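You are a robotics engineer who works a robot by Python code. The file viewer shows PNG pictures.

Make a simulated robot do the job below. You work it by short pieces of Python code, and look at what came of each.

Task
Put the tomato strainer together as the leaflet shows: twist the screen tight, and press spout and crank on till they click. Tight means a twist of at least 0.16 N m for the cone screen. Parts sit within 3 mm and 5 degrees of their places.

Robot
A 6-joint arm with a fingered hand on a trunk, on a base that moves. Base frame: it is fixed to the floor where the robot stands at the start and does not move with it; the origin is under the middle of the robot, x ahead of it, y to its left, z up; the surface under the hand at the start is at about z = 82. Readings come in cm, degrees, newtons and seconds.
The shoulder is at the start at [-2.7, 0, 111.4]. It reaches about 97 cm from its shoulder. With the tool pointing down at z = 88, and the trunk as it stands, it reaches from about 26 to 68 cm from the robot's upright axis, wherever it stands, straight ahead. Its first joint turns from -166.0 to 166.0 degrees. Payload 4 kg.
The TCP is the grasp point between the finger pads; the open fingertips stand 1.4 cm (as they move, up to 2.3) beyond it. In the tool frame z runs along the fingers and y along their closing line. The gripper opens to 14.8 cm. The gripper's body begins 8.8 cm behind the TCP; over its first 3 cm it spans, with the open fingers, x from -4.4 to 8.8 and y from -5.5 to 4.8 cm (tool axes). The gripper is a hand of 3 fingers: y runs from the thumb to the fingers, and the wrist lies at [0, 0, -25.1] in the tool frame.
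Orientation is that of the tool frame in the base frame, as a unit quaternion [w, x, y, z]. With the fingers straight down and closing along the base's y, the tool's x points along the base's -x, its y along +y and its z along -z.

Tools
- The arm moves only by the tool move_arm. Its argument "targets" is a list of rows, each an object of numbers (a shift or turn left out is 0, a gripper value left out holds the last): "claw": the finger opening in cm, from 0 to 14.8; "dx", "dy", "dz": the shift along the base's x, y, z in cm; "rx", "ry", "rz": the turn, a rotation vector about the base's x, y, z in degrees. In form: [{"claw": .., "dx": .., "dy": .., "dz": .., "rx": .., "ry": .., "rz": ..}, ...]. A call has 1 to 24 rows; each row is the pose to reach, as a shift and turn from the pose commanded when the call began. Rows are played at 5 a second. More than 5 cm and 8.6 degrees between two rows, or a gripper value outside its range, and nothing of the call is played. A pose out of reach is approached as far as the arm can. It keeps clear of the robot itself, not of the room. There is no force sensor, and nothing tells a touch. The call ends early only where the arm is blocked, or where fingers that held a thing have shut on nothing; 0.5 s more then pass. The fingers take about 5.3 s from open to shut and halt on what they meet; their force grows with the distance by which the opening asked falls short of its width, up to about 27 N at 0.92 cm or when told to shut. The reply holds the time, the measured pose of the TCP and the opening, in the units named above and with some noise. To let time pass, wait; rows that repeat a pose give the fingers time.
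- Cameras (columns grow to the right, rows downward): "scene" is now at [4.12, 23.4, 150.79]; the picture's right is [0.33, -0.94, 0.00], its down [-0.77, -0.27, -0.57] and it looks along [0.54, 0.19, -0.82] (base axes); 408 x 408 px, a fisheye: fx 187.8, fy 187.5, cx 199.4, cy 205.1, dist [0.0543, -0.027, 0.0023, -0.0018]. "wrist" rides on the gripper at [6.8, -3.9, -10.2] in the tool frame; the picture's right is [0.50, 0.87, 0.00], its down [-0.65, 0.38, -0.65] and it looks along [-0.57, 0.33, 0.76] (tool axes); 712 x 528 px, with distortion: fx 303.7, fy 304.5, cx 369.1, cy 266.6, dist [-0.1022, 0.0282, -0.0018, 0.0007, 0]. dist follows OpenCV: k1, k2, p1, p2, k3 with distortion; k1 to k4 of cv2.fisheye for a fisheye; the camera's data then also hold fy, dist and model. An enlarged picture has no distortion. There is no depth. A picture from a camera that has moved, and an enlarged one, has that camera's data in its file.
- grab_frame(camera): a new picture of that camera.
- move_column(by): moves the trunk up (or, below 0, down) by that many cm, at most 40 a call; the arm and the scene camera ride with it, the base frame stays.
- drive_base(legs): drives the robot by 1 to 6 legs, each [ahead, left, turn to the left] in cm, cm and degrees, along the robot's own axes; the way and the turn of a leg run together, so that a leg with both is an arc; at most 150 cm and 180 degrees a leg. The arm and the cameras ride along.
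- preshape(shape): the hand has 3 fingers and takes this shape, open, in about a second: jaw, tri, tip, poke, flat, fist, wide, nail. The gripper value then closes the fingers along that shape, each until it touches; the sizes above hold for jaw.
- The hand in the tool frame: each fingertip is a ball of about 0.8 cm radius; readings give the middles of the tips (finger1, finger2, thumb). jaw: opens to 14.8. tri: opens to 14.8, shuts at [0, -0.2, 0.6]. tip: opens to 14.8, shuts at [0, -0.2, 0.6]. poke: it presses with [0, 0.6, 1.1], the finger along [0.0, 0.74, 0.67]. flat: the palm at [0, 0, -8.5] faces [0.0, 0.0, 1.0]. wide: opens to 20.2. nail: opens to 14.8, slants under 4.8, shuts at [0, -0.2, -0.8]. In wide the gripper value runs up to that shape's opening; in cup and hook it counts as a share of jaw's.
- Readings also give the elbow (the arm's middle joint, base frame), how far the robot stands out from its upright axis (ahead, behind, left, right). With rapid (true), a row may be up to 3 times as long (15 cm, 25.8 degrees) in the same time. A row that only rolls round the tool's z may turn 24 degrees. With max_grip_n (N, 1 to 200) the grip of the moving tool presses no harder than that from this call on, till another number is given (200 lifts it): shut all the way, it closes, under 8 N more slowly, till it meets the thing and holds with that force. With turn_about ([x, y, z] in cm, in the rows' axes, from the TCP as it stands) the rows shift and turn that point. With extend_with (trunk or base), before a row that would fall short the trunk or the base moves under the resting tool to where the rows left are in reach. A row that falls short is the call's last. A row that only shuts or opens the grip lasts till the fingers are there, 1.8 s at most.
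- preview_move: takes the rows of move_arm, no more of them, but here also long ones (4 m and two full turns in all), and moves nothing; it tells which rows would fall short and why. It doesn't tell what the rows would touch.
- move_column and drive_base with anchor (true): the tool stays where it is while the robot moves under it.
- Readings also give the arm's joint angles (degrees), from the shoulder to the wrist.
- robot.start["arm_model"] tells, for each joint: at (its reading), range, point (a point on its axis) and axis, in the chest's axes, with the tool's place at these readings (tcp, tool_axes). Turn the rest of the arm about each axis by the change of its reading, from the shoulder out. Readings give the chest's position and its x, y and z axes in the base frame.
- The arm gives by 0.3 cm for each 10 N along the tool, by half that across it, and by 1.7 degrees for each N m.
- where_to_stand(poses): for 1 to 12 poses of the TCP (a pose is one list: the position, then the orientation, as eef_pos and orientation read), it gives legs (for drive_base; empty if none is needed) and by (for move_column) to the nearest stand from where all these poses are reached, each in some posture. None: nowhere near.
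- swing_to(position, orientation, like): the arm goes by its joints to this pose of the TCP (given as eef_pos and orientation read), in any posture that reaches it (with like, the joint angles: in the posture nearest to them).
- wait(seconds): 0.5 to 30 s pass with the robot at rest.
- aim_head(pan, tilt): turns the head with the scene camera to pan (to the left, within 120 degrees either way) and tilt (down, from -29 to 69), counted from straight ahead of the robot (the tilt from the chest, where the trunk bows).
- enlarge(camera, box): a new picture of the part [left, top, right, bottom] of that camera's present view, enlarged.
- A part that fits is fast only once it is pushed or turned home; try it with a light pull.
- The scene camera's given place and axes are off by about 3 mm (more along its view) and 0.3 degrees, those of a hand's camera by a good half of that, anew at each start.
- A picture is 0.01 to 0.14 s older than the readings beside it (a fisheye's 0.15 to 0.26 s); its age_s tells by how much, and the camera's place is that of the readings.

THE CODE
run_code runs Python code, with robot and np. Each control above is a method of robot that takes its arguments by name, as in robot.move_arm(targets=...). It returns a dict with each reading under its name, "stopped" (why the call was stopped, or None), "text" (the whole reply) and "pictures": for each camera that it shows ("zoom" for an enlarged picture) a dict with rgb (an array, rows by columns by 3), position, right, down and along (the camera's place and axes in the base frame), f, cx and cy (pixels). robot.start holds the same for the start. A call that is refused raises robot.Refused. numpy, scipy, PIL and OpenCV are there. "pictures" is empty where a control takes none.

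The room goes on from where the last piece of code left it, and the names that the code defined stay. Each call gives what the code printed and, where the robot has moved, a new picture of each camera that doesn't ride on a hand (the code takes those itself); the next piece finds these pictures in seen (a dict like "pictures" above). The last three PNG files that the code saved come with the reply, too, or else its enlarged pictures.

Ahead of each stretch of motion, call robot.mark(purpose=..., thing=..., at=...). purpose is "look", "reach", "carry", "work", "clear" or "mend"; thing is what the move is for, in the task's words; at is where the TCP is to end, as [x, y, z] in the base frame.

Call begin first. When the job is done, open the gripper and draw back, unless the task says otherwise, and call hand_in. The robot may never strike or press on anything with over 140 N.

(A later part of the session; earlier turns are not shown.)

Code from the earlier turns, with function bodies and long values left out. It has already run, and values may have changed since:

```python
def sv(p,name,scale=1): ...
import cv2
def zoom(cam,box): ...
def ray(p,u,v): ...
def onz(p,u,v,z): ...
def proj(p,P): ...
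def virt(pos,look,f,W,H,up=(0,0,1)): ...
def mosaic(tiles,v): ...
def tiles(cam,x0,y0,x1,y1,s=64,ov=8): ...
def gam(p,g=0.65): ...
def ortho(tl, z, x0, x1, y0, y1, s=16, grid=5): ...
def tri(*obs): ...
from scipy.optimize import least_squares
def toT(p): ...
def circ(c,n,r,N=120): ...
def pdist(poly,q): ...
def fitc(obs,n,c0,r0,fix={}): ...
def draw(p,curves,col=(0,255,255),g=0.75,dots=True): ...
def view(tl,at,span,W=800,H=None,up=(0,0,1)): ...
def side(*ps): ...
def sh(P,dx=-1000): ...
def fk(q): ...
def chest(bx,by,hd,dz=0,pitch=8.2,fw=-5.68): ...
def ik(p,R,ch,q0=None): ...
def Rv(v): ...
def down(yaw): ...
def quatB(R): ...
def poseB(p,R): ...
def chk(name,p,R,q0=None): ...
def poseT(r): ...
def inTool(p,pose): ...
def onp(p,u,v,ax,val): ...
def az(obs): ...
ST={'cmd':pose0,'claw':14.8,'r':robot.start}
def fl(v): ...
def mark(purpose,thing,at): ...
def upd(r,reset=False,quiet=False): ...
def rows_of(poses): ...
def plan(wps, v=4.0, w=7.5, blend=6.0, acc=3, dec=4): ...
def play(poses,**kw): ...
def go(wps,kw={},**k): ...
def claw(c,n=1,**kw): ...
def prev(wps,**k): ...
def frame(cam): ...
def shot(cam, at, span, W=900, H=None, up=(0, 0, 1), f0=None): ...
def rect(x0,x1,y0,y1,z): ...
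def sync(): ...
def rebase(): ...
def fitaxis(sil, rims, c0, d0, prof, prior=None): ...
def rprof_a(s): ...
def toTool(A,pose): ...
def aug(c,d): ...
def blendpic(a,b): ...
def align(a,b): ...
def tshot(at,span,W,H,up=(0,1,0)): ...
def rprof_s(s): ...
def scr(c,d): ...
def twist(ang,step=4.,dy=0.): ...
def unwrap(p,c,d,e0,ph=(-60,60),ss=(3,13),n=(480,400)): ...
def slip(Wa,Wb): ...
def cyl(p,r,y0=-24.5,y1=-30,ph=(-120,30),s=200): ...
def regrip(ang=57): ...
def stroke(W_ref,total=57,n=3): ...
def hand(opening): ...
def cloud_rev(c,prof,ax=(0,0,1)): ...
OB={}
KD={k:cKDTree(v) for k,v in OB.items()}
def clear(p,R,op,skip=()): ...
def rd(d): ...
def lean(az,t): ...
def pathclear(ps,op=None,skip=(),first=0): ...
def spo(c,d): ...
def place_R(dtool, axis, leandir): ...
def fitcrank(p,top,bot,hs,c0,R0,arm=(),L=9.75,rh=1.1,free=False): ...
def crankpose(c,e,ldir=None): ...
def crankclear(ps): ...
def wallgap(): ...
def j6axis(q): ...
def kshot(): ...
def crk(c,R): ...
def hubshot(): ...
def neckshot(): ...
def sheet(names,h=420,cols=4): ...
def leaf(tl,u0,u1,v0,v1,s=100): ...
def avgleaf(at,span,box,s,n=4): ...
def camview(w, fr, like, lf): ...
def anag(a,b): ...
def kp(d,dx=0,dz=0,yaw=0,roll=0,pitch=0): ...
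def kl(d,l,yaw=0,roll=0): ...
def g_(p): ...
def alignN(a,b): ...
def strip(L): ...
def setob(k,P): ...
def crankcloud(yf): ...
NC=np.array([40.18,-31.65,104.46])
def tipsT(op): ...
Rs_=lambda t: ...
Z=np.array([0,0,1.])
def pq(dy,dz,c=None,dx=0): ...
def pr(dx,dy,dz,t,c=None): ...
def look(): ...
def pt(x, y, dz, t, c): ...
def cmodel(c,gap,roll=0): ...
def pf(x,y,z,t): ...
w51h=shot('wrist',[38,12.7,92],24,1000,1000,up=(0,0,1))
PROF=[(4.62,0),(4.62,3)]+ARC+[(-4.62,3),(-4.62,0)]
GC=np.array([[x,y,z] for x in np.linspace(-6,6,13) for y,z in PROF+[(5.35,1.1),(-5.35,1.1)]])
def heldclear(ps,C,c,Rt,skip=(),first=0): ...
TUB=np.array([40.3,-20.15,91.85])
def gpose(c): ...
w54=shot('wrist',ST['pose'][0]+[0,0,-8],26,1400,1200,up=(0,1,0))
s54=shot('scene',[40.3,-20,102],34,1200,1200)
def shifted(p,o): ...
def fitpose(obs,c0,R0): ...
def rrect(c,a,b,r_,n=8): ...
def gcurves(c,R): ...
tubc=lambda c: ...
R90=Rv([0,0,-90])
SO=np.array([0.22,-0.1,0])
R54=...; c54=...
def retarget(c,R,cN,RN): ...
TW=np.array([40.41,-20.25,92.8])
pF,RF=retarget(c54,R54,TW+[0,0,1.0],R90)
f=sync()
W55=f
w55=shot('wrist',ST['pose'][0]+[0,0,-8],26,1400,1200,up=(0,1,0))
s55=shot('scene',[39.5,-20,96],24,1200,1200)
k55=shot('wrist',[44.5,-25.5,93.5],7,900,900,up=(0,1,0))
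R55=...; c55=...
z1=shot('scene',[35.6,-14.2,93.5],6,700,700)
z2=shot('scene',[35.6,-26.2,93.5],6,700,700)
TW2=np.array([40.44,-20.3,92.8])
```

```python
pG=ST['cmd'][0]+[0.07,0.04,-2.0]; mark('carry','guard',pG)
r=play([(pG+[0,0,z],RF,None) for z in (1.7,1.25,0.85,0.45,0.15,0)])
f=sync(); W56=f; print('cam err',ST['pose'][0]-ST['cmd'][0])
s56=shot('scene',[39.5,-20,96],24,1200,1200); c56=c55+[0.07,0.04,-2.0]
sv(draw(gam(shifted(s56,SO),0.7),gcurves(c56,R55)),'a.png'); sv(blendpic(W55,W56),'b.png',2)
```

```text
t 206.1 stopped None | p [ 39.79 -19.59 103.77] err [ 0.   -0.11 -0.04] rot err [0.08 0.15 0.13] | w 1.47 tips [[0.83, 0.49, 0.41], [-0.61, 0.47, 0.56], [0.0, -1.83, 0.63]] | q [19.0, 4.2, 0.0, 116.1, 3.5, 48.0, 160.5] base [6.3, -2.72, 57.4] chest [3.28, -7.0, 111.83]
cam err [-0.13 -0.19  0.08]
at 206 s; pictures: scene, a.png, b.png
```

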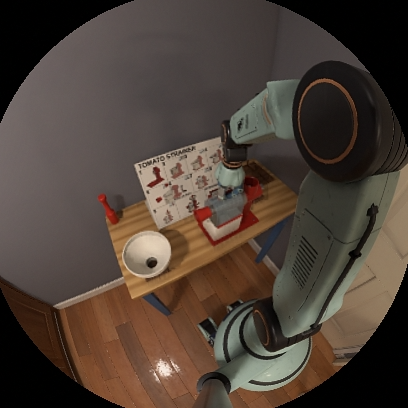

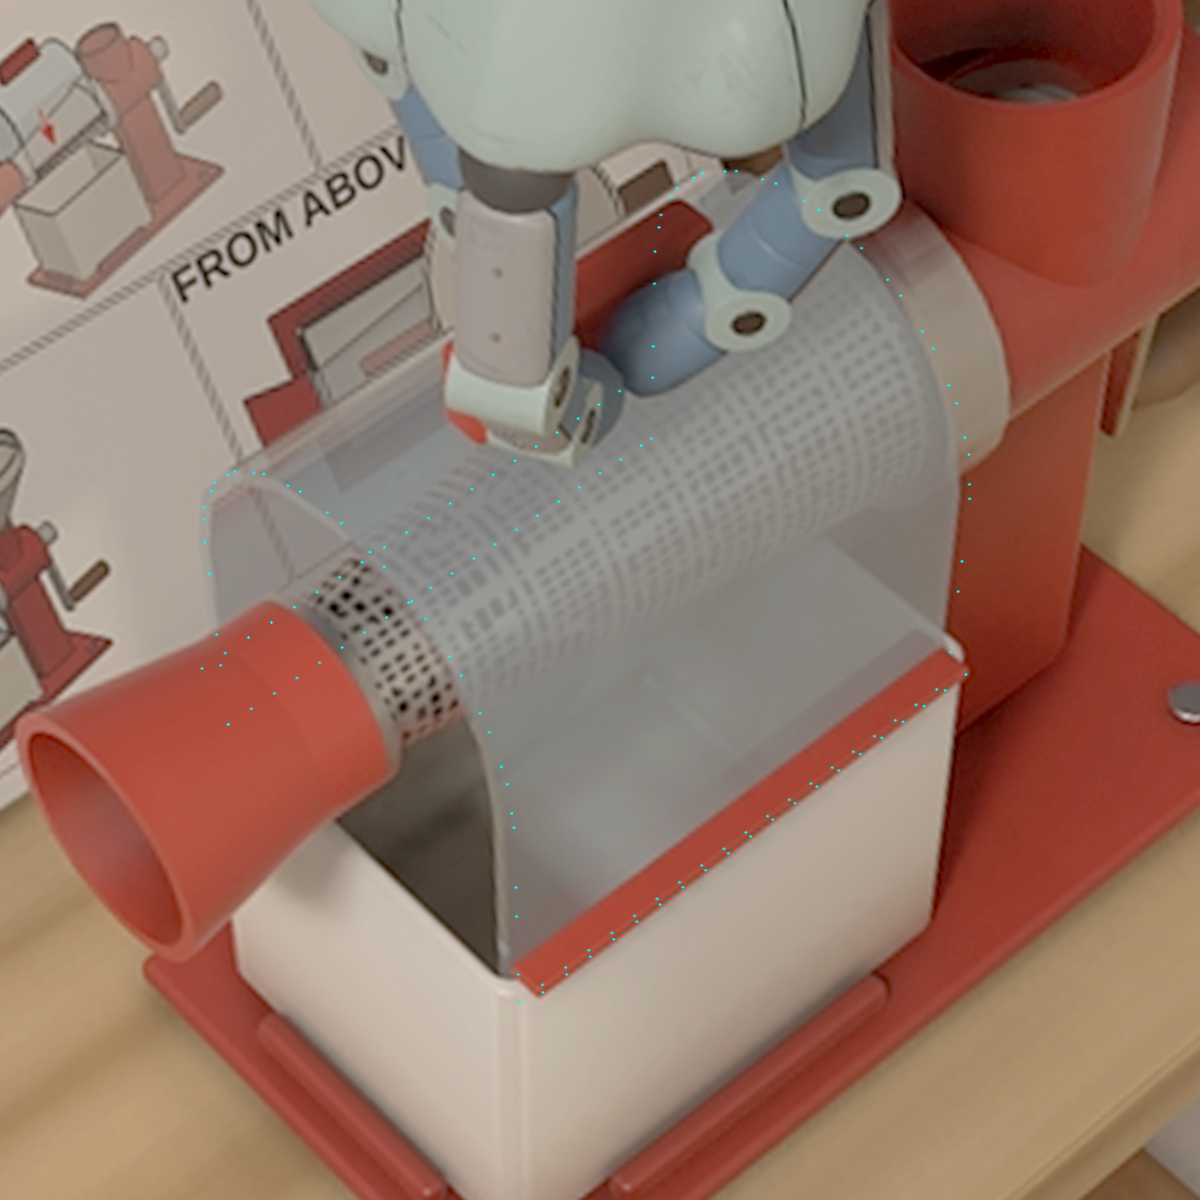

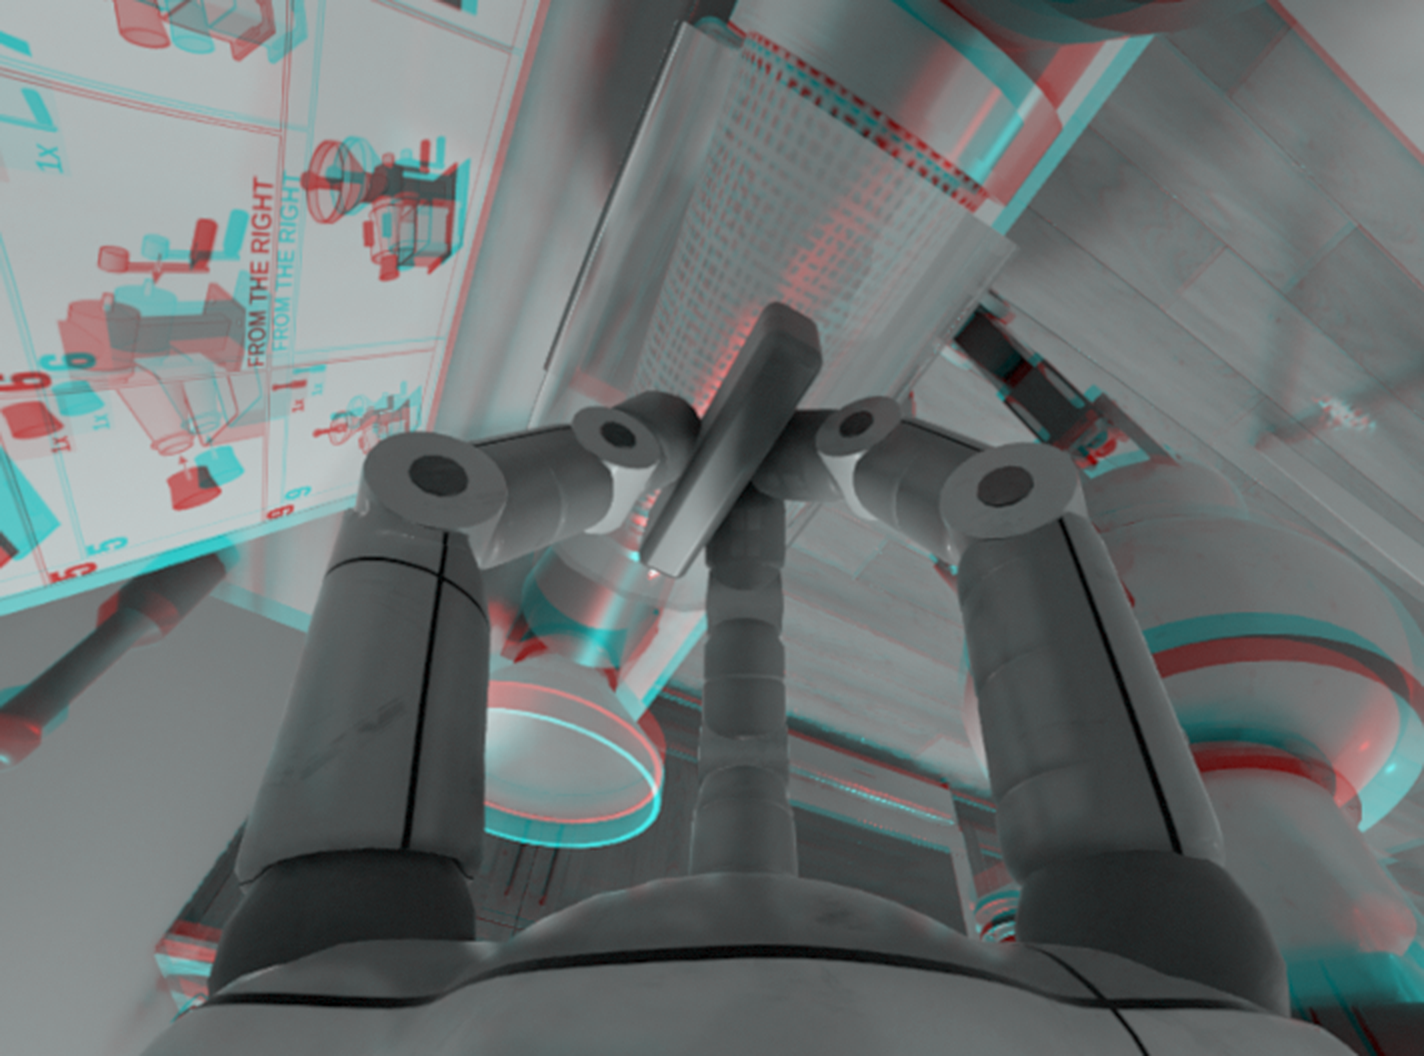

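```python
setob('guard',np.vstack([GC@R90.T+[40.3,-20.25,91.85],[[40.3+x,-20.25+y,z] for x in(-.6,.6) for y in np.linspace(-3,3,13) for z in (103,103.7,104.4)]]))
HP=np.array([37.55,12.85,95.0]); Rh=down(150)
mark('clear','guard',pG+[0,0,4]); claw(3.2)
wp=[(pG+[0,0,6],RF,4.5),([38.2,3,107],down(135),7),(HP+[0,0,4.5],Rh,9)]
ps=plan(wp,v=3.8,w=7.5,blend=3); print(len(ps)); pathclear(ps,None,(),1)
play(ps[:3]); mark('reach','hopper',HP+[0,0,4.5]); play(ps[3:])
r=robot.preshape(shape='wide'); upd(r); ST['claw']=20.2
f=sync(); W57=f; print(f['position']); w57=shot('wrist',HP+[0,0,-1],28,1300,1300,up=(-1,0,0)); s57=shot('scene',HP+[0,0,0],34,1100,1100)
sv(gam(w57,0.7),'a.png'); sv(gam(s57,0.7),'b.png')
```

```text
t 207.2 stopped None | p [ 39.79 -19.59 103.78] err [ 0.   -0.11 -0.03] rot err [0.08 0.15 0.13] | w 3.3 tips [[2.02, 1.21, 0.6], [-2.15, 1.22, 0.64], [-0.04, -2.56, 0.54]] | q [19.0, 4.2, 0.0, 116.1, 3.5, 48.0, 160.5] base [6.3, -2.72, 57.4] chest [3.28, -7.0, 111.83]
14
{'hopper': (3.9, 13), 'body': (5.4, 1), 'guard': (1.8, 1)}
t 208.4 stopped None | p [ 39.53 -17.85 109.4 ] err [-0.13 -0.24 -0.05] rot err [ 0.29  0.13 -0.01] | w 4.66 tips [[2.73, 1.62, 0.47], [-2.71, 1.63, 0.63], [0.07, -3.13, 0.57]] | q [17.1, -0.7, 0.0, 112.2, 2.9, 56.9, 160.5] base [6.31, -2.72, 57.4] chest [3.32, -6.98, 111.84]
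t 211.2 stopped None | p [37.38 12.69 99.49] err [-0.17 -0.16 -0.01] rot err [ 0.08 -0.08  0.24] | w 8.92 tips [[4.49, 2.61, 0.62], [-4.64, 2.63, 0.57], [0.01, -5.32, 0.62]] | q [-27.9, 11.3, 0.0, 115.0, -5.3, 46.6, 151.4] base [6.3, -2.72, 57.4] chest [3.29, -7.0, 111.84]
t 212.1 stopped None | p [37.37 12.68 99.5 ] err [-0.18 -0.17  0.  ] rot err [ 0.08 -0.08  0.24] | w 17.31 tips [[9.39, 5.44, -1.07], [-9.49, 5.47, -1.18], [-0.01, -10.63, -0.93]] | q [-27.9, 11.3, 0.0, 115.0, -5.3, 46.6, 151.3] base [6.3, -2.72, 57.4] chest [3.28, -7.0, 111.83]
[ 45.2   12.65 109.77]
at 212 s; pictures: scene, a.png, b.png
```

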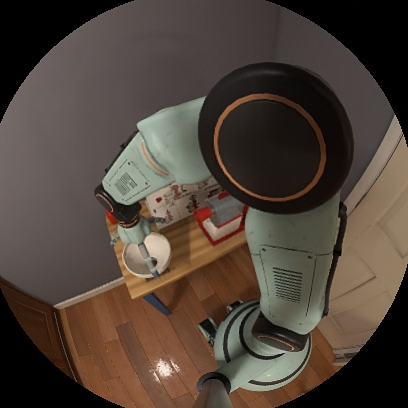

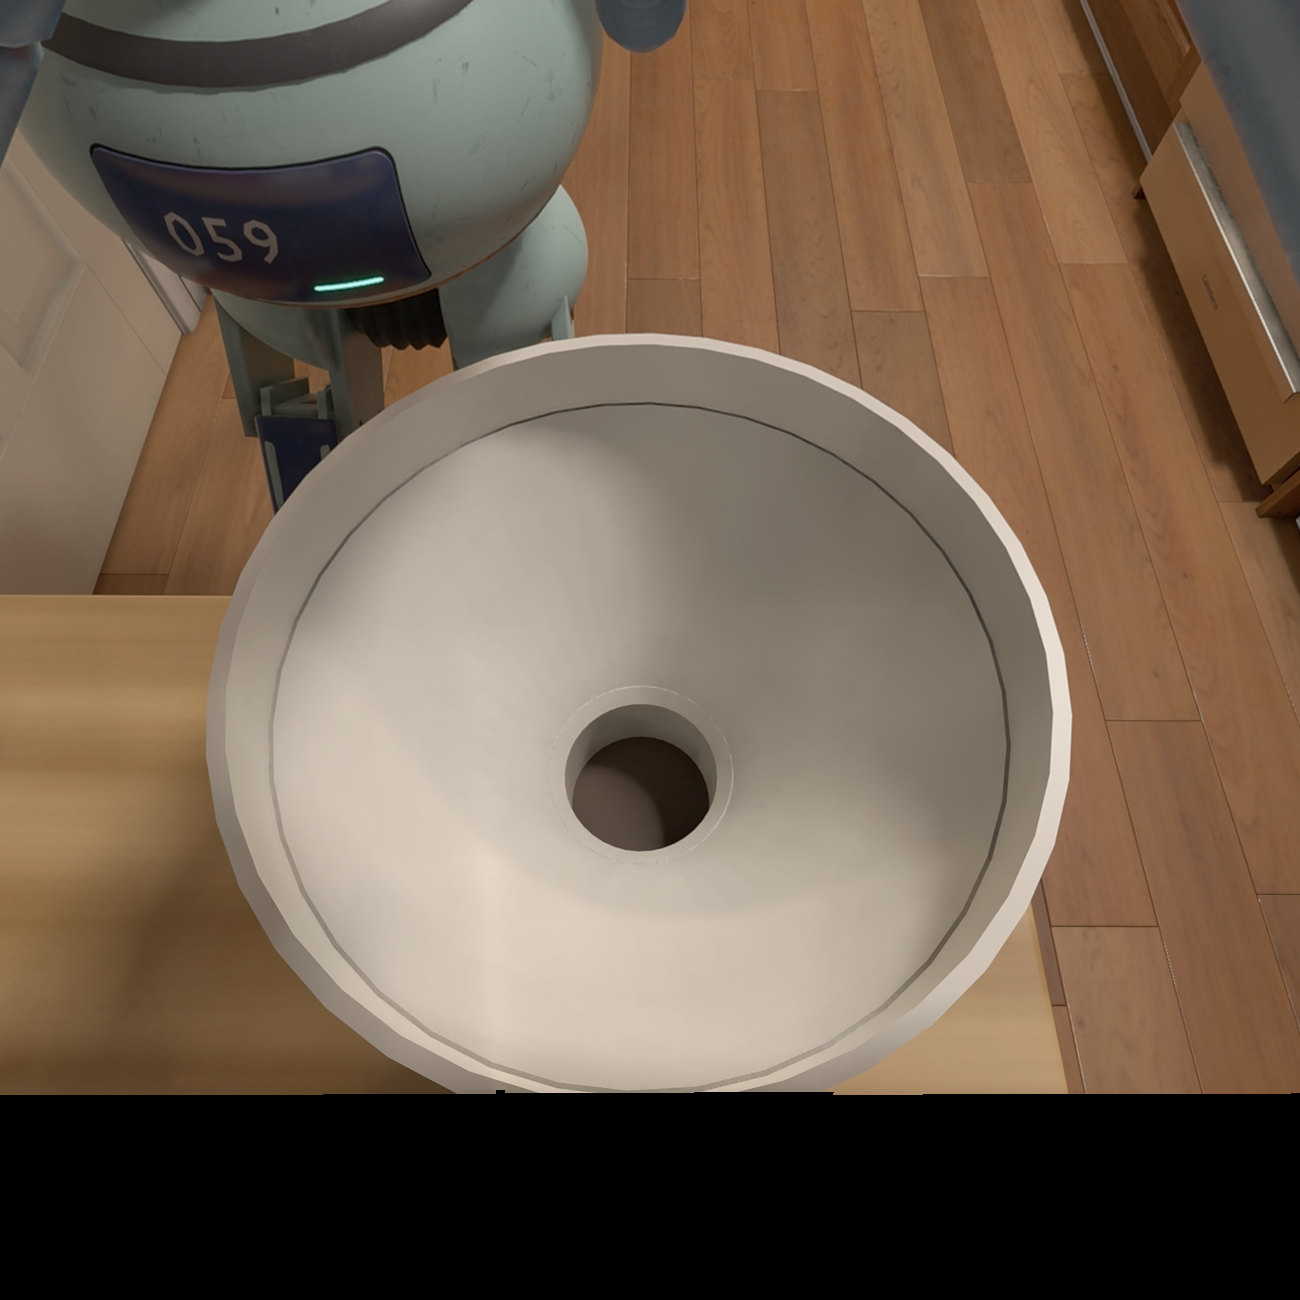

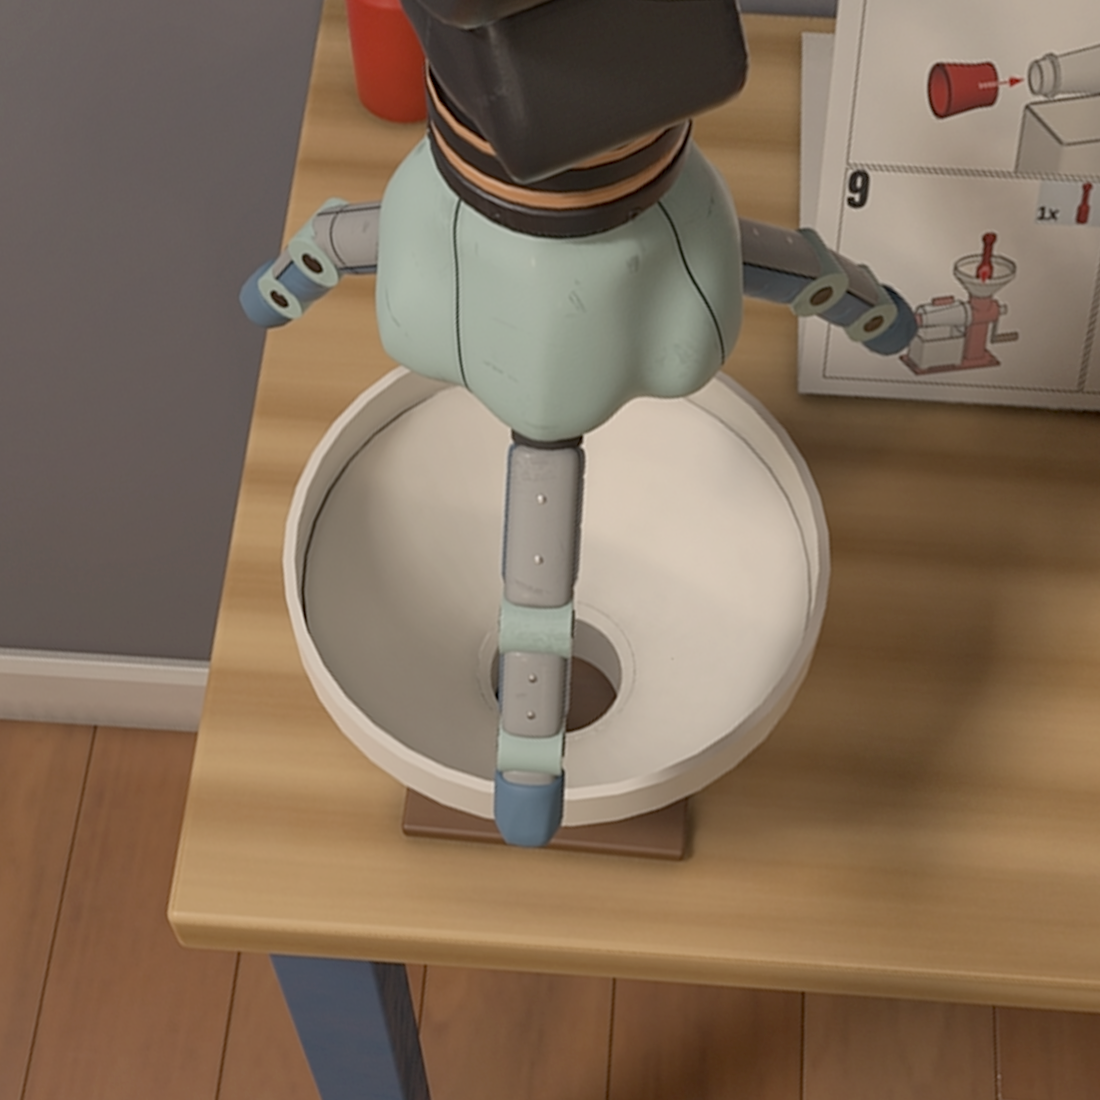

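```python
rim57=[(652,333),(520,350),(400,400),(310,468),(240,580),(207,715),(216,830),(272,950),(385,1055),(770,350),(880,400),(990,495),(1052,610),(1072,715),(1052,835),(992,960),(868,1066)]
rim51=[(520,223),(650,237),(760,270),(850,330),(895,400),(900,460),(860,540),(760,598),(640,632),(520,643),(200,555),(140,480),(128,430),(150,360),(210,303)]
hf=fitc([(w57,rim57),(w51h,rim51)],Z,HP,8.4); print(hf)
print(fitc([(w57,rim57)],Z,HP,8.4,fix={2:hf[0][2]}), fitc([(w51h,rim51)],Z,HP,8.4,fix={2:hf[0][2]}))
th57=[(641,704),(590,722),(565,775),(585,828),(641,851),(697,828),(717,775),(695,724)]
print('throat top',fitc([(w57,th57)],Z,[37.6,12.7,86],2.25,fix={0:hf[0][0]}))
print('throat bottom',fitc([(w57,[(641,737),(600,750),(575,785),(685,752),(707,790)])],Z,[37.6,12.7,83],2.25,fix={0:hf[0][0]}))
print('band bottom',fitc([(w51h,[(160,570),(215,635),(265,668),(450,720),(560,722),(690,703),(800,650),(868,578)])],Z,HP,8.4,fix={3:hf[0][3],0:hf[0][0]}))
fz=tshot([0,-9,-2.5],11,800,800,up=(0,0,-1)); P,Rr=ST['pose']
G=[np.array([P+Rr@[0,-r_,z] for z in np.linspace(-7,1,33)]) for r_ in (7,8,9,10,11)]+[np.array([P+Rr@[0,-r_,z] for r_ in np.linspace(5,12,29)]) for z in (-6,-4,-2,0)]
sv(draw(gam(fz,0.6),G),'a.png'); sv(gam(W57,0.7),'b.png',2)
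sv(gam(shot('scene',[39.5,-20,96],26,1000,1000),0.7),'c.png')
```

```text
(array([37.74, 12.76, 95.01,  8.59]), 5.928426151490161)
(array([37.84, 12.66, 95.01,  8.55]), 2.012577230773909) (array([37.57, 12.91, 95.01,  8.62]), 1.7933336585423596)
throat top (array([37.74, 12.7 , 85.6 ,  2.34]), 0.41332925890013517)
throat bottom (array([37.74, 12.69, 82.55,  2.32]), 0.3444047195457381)
band bottom (array([37.74, 12.98, 93.13,  8.59]), 1.2465720617071827)
at 212 s; pictures: a.png, b.png, c.png
```

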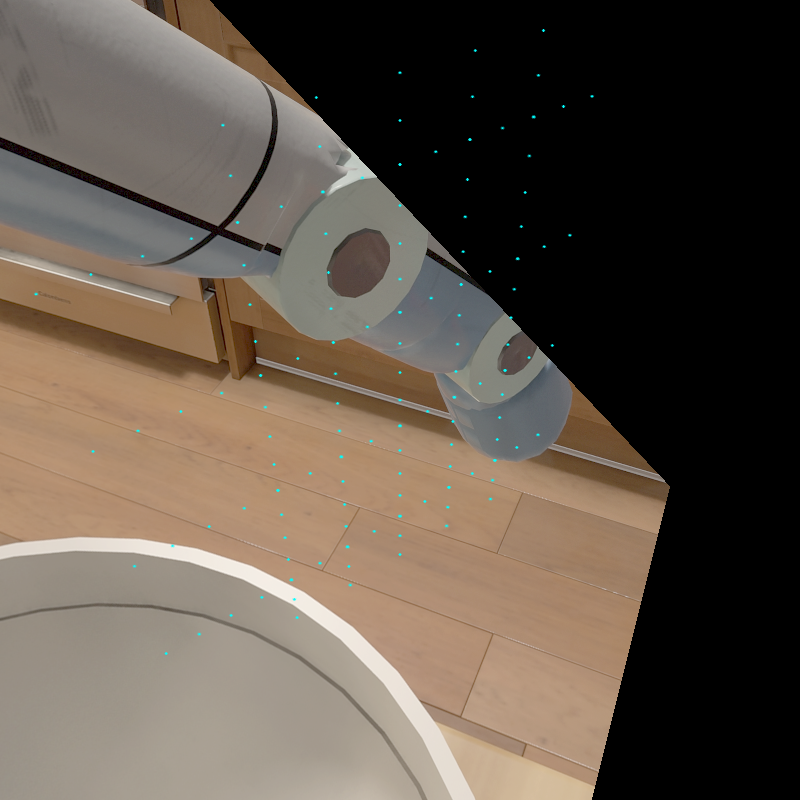

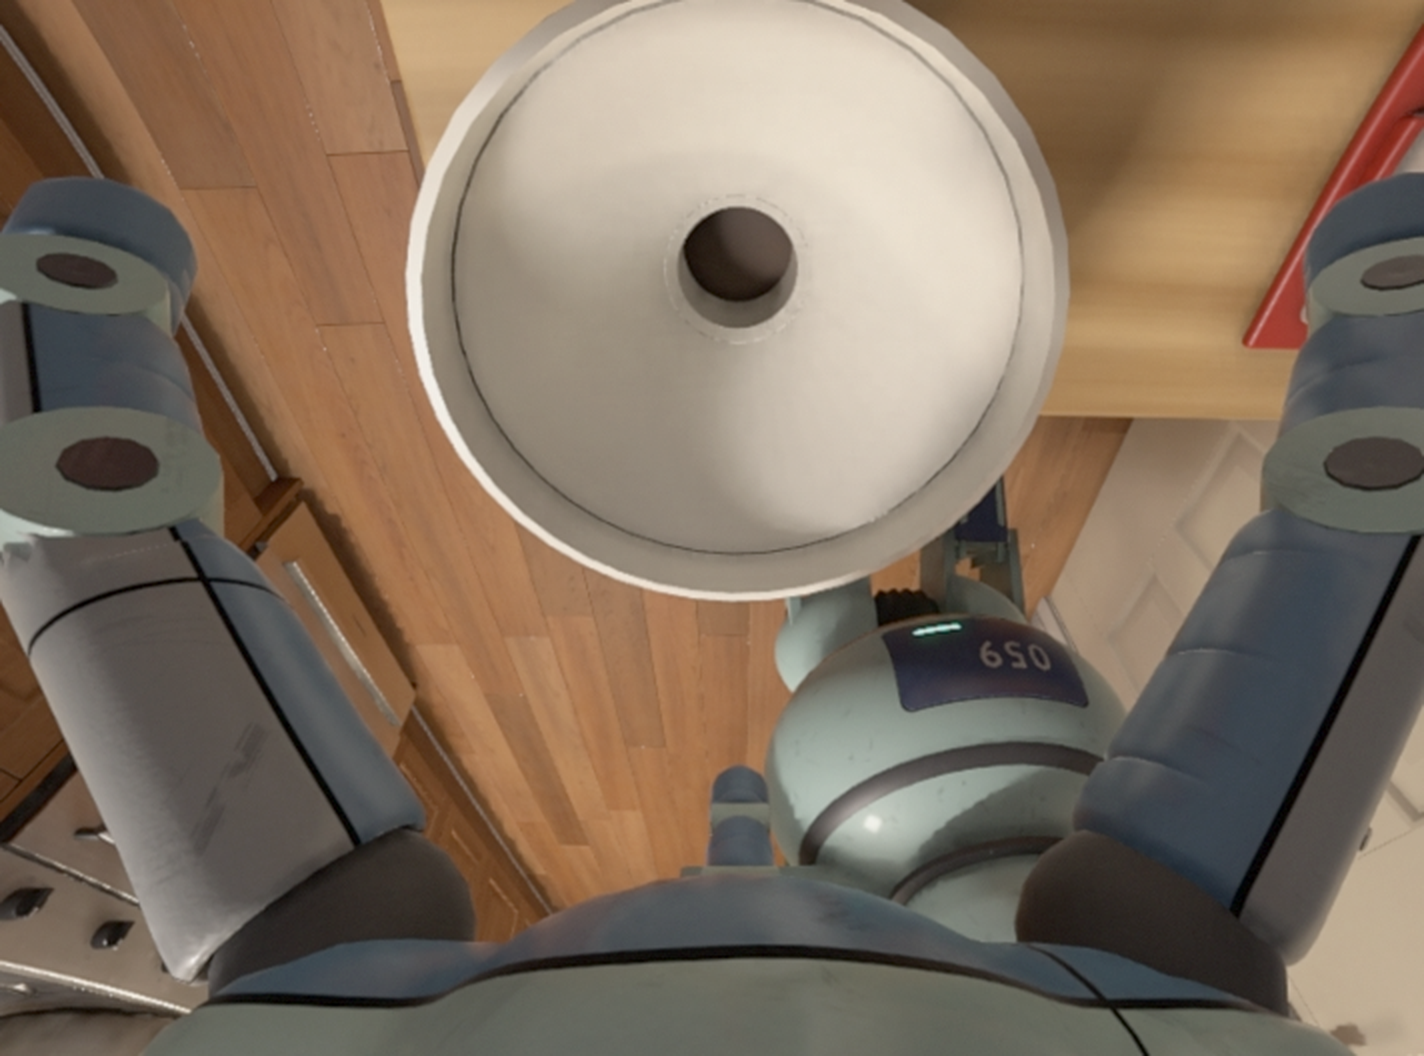

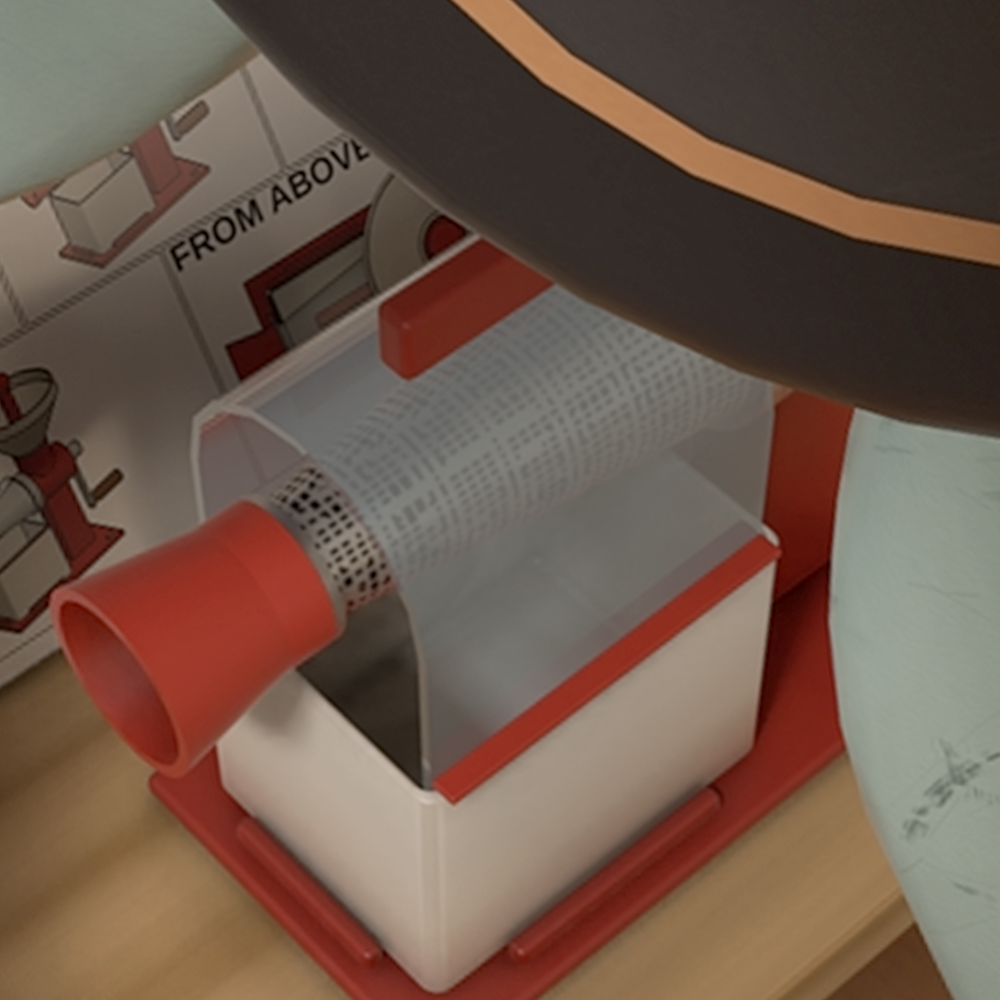

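```python
Ph=np.array([37.8,12.85,94.15]); mark('reach','hopper',Ph); go([(Ph,Rh)],v=2.0)
f=sync(); W58=f
r=claw(0,1,max_grip_n=9)
f=sync(); W59=f; pose59=ST['pose']; s59=shot('scene',HP+[0,0,-2],30,1100,1100)
sv(blendpic(W58,W59),'a.png',2); sv(gam(s59,0.7),'b.png'); fz=tshot([0,-9,-1],8,800,800,up=(0,0,-1)); fz2=tshot([7.8,4.5,-1],8,800,800,up=(0,0,-1)); sv(side(gam(fz,0.6),gam(fz2,0.6)),'c.png')
```

```text
6 rows
t 213.8 stopped None | p [37.84 12.75 94.08] err [ 0.04 -0.1  -0.07] rot err [ 0.08 -0.08  0.24] | w 20.19 tips [[9.52, 5.41, -1.11], [-9.57, 5.54, -1.24], [0.08, -10.92, -1.33]] | q [-27.2, 17.1, 0.0, 117.0, -6.0, 38.7, 151.7] base [6.3, -2.72, 57.4] chest [3.28, -6.99, 111.83]
t 215.6 stopped None | p [37.78 12.74 94.3 ] err [-0.02 -0.11  0.15] rot err [0.   0.   0.24] | w 17.02 tips [[7.77, 4.55, 0.06], [-7.78, 4.52, 0.01], [0.03, -9.23, -0.03]] | q [-27.3, 17.0, 0.0, 117.0, -6.1, 38.8, 151.8] base [6.3, -2.72, 57.4] chest [3.28, -7.02, 111.83]
at 216 s; pictures: scene, a.png, b.png, c.png
```

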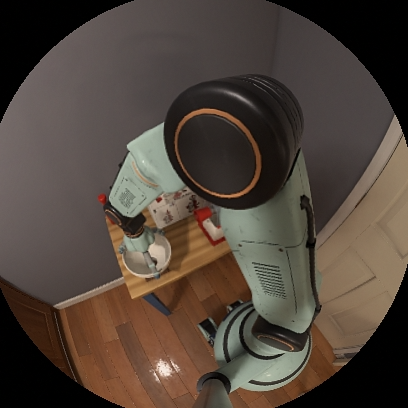

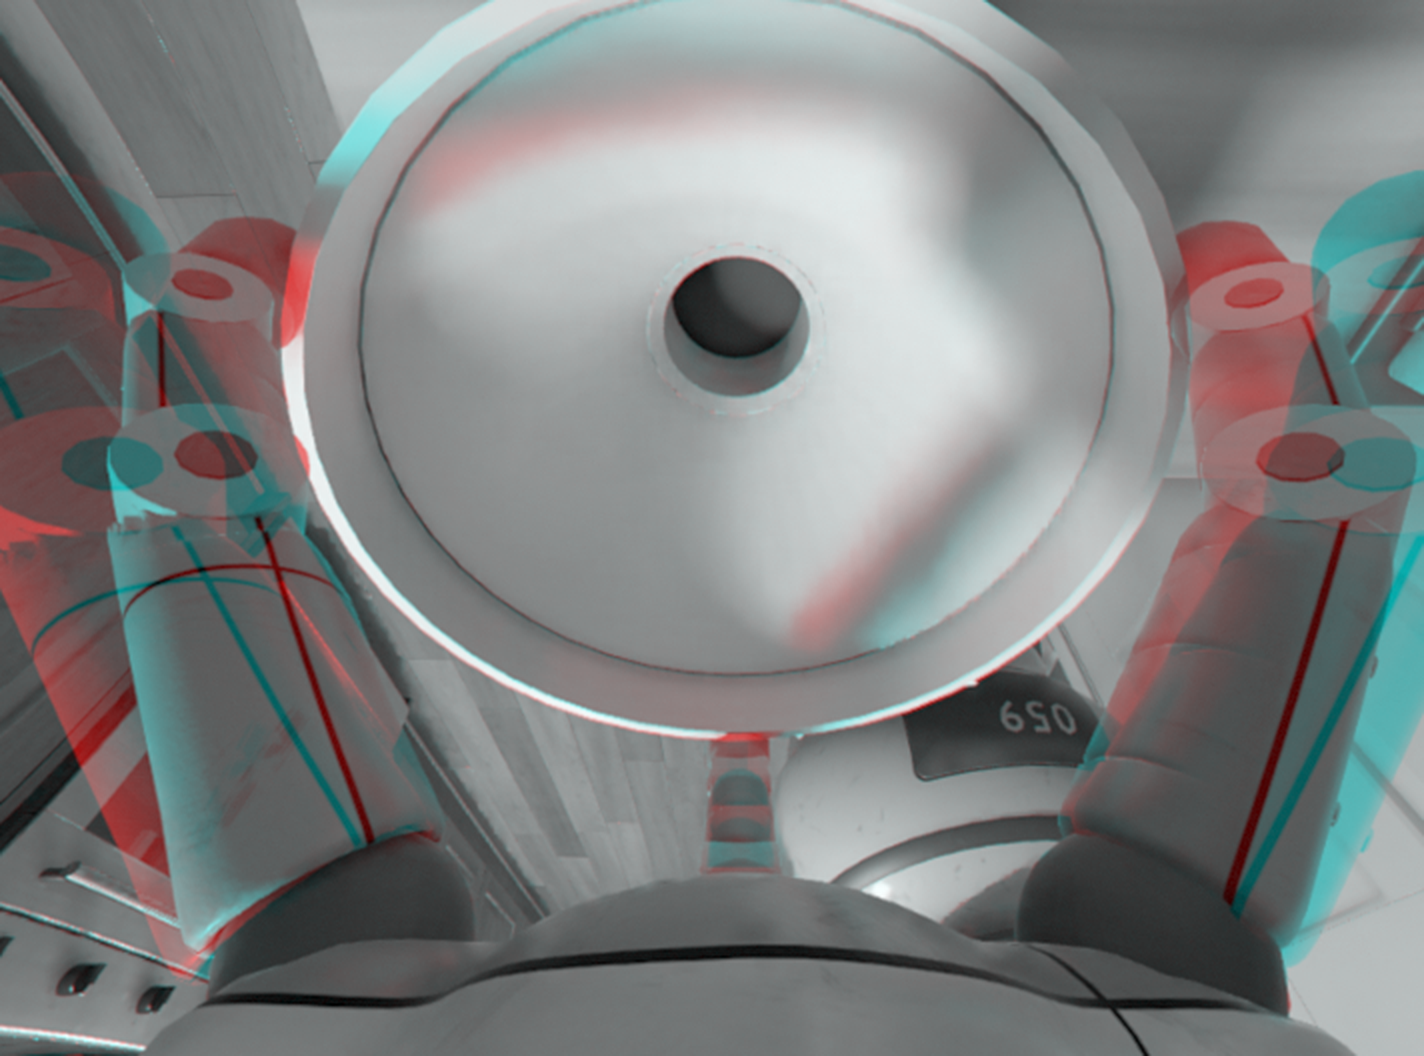

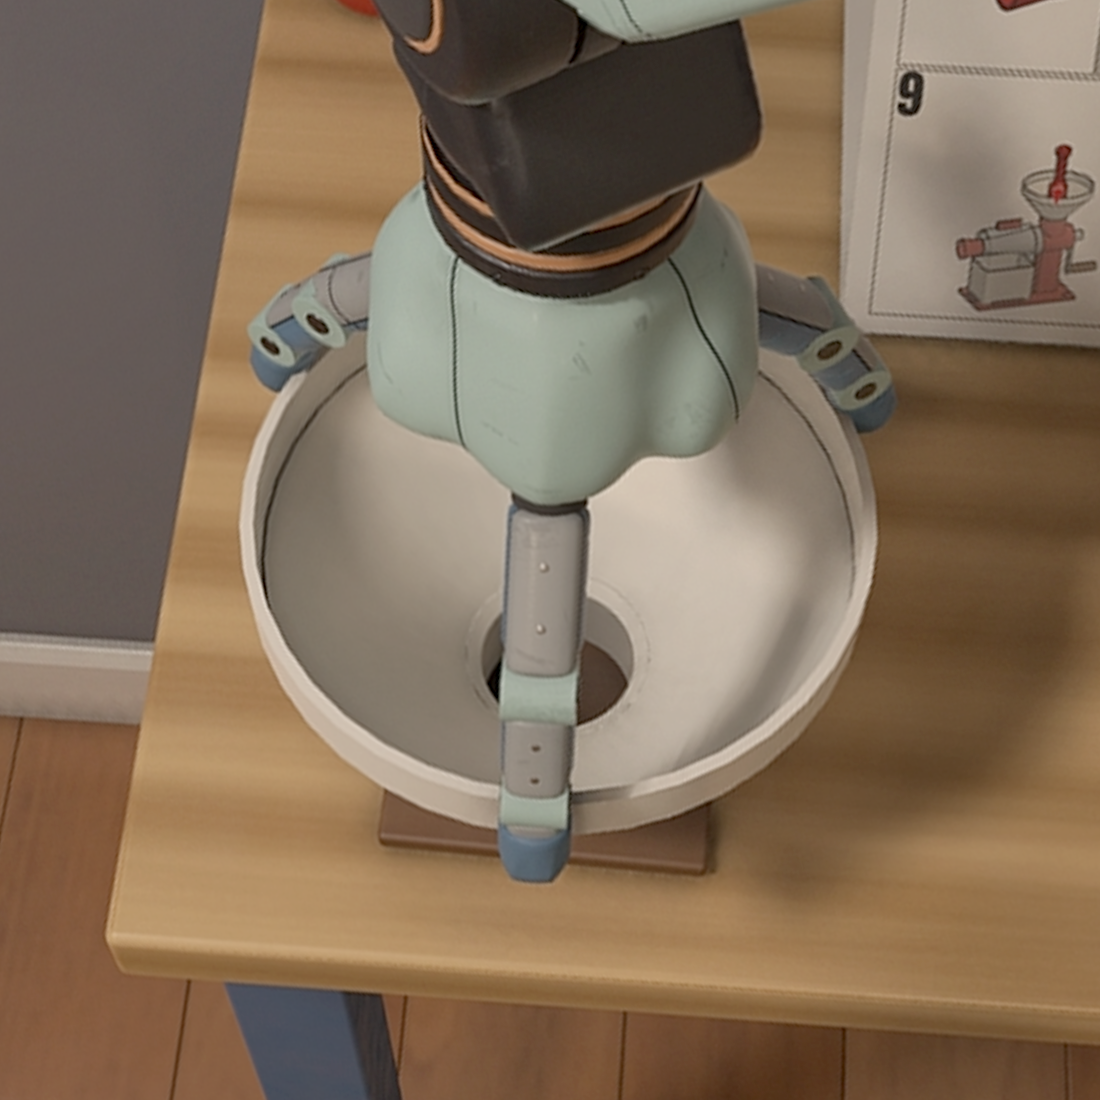

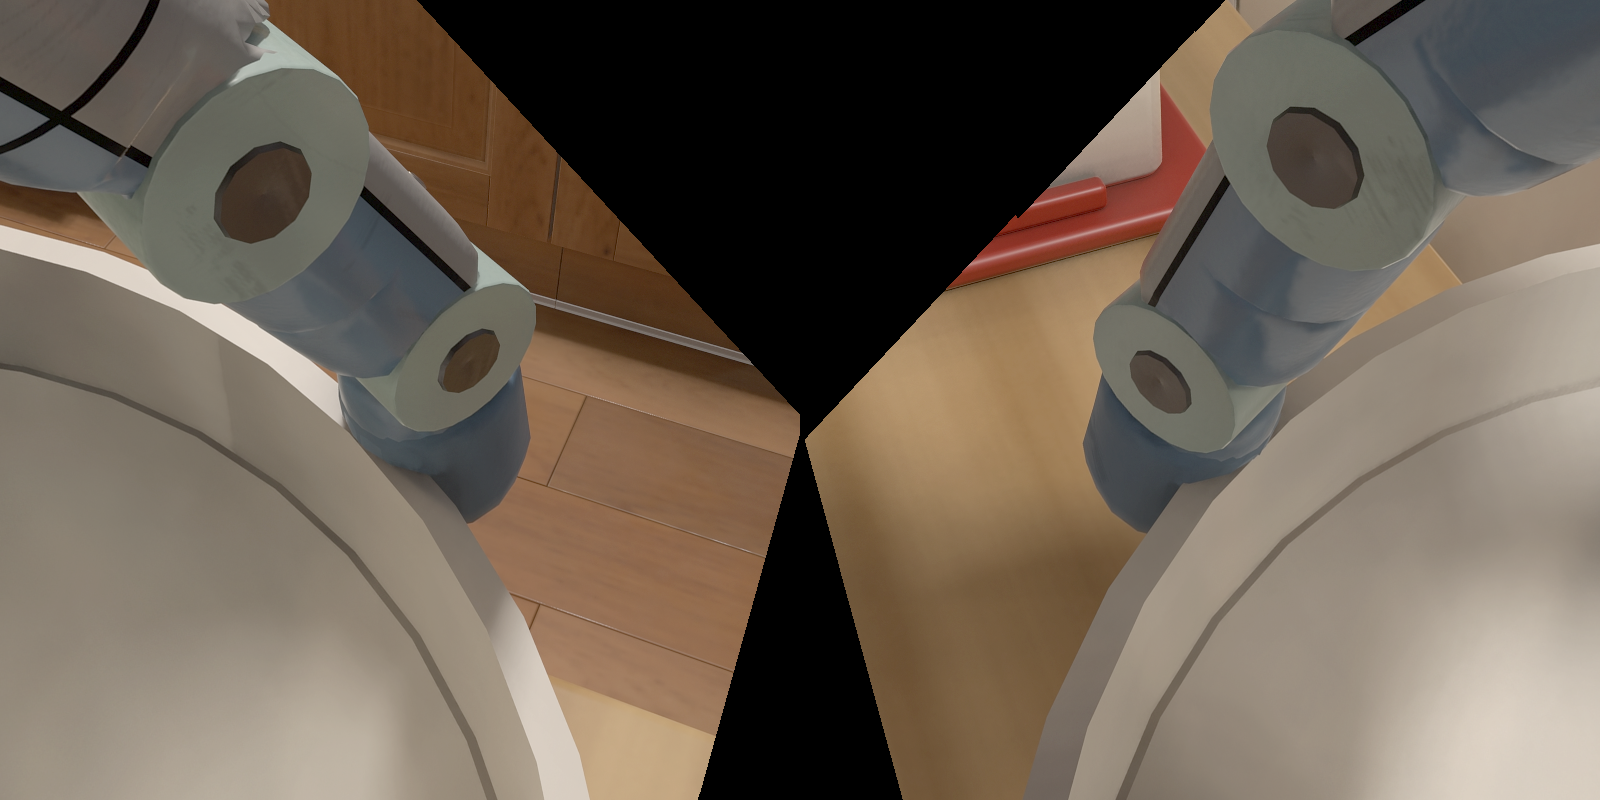

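```python
OB.pop('hopper',None); KD.pop('hopper',None); setob('hstand',cloud_rev([37.7,12.75,82],[(0,6),(0.7,6),(0.8,4.4),(4.5,4.4)]))
HC=cloud_rev([0,0,0],[(0,2.55),(3,2.6),(10.3,8.55),(12.2,8.55)]); chp=Rh.T@np.array([0,0,-11.4]); Rht=Rh.T
Rh2=down(190); Pn=np.array([40.3,-31.6,104.46+11.4+1.2])
wp=[(Ph+[0,0,10],Rh),([39,-5,118],down(165)),(Pn+[0,1,2.2],Rh2),(Pn,Rh2)]
ps=plan(wp,v=3.3,w=6.5,blend=5,acc=4); print(len(ps),[np.round(p,1).tolist() for p,_,_ in ps[:5]]); heldclear(ps,HC,chp,Rht,first=2)
print(robot.preview_move(targets=rows_of(ps[:24]))['text'])
mark('carry','hopper',Pn); r=play(ps[:3])
f=sync(); W60=f
d_=np.abs(cv2.GaussianBlur(W60['rgb'].astype('float32'),(0,0),1)-cv2.GaussianBlur(W59['rgb'].astype('float32'),(0,0),1))[230:330,250:490].mean(); print('diff',d_)
if r['gripper_width']>16.3:
    r=play(ps[3:])
f=sync(); W61=f; print(f['position'])
w61=shot('wrist',[40.3,-31.7,106],10,1000,1000); s61=shot('scene',[40.2,-31.6,107],22,1100,1100)
sv(blendpic(W59,W61),'a.png',2); sv(gam(w61,0.7),'b.png'); sv(gam(s61,0.7),'c.png')
```

```text
21 [[37.8, 12.8, 95.0], [37.8, 12.8, 96.6], [37.8, 12.8, 99.1], [37.8, 12.4, 102.3], [37.9, 10.9, 105.2]]
held {'body': (1.2, 20), 'crank': (7.0, 20), 'guard': (2.7, 13), 'hstand': (2.1, 2)}
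every row is in reach
fingertips at the last pose, as now bent (base frame): [[55.7, 22.1, 116.9], [49.7, 7.7, 117.0], [40.0, 20.2, 117.0]]
t 216.7 stopped None | p [37.74 12.62 99.05] err [-0.06 -0.23 -0.04] rot err [ 0.08 -0.08  0.24] | w 16.83 tips [[7.77, 4.55, 0.06], [-7.78, 4.49, 0.15], [0.03, -9.23, -0.03]] | q [-27.7, 12.0, 0.0, 114.8, -5.3, 46.0, 151.2] base [6.3, -2.72, 57.4] chest [3.29, -7.0, 111.83]
diff 4.7842207
t 220.6 stopped None | p [ 40.34 -31.94 117.12] err [ 0.04 -0.34  0.06] rot err [0.   0.   0.11] | w 16.71 tips [[7.86, 4.47, 0.09], [-7.78, 4.49, 0.15], [0.03, -9.23, -0.03]] | q [34.6, 9.2, 0.0, 87.1, 4.7, 77.0, 44.5] base [6.3, -2.72, 57.4] chest [3.29, -6.99, 111.84]
[ 46.13 -26.77 127.33]
at 221 s; pictures: scene, a.png, b.png, c.png
```

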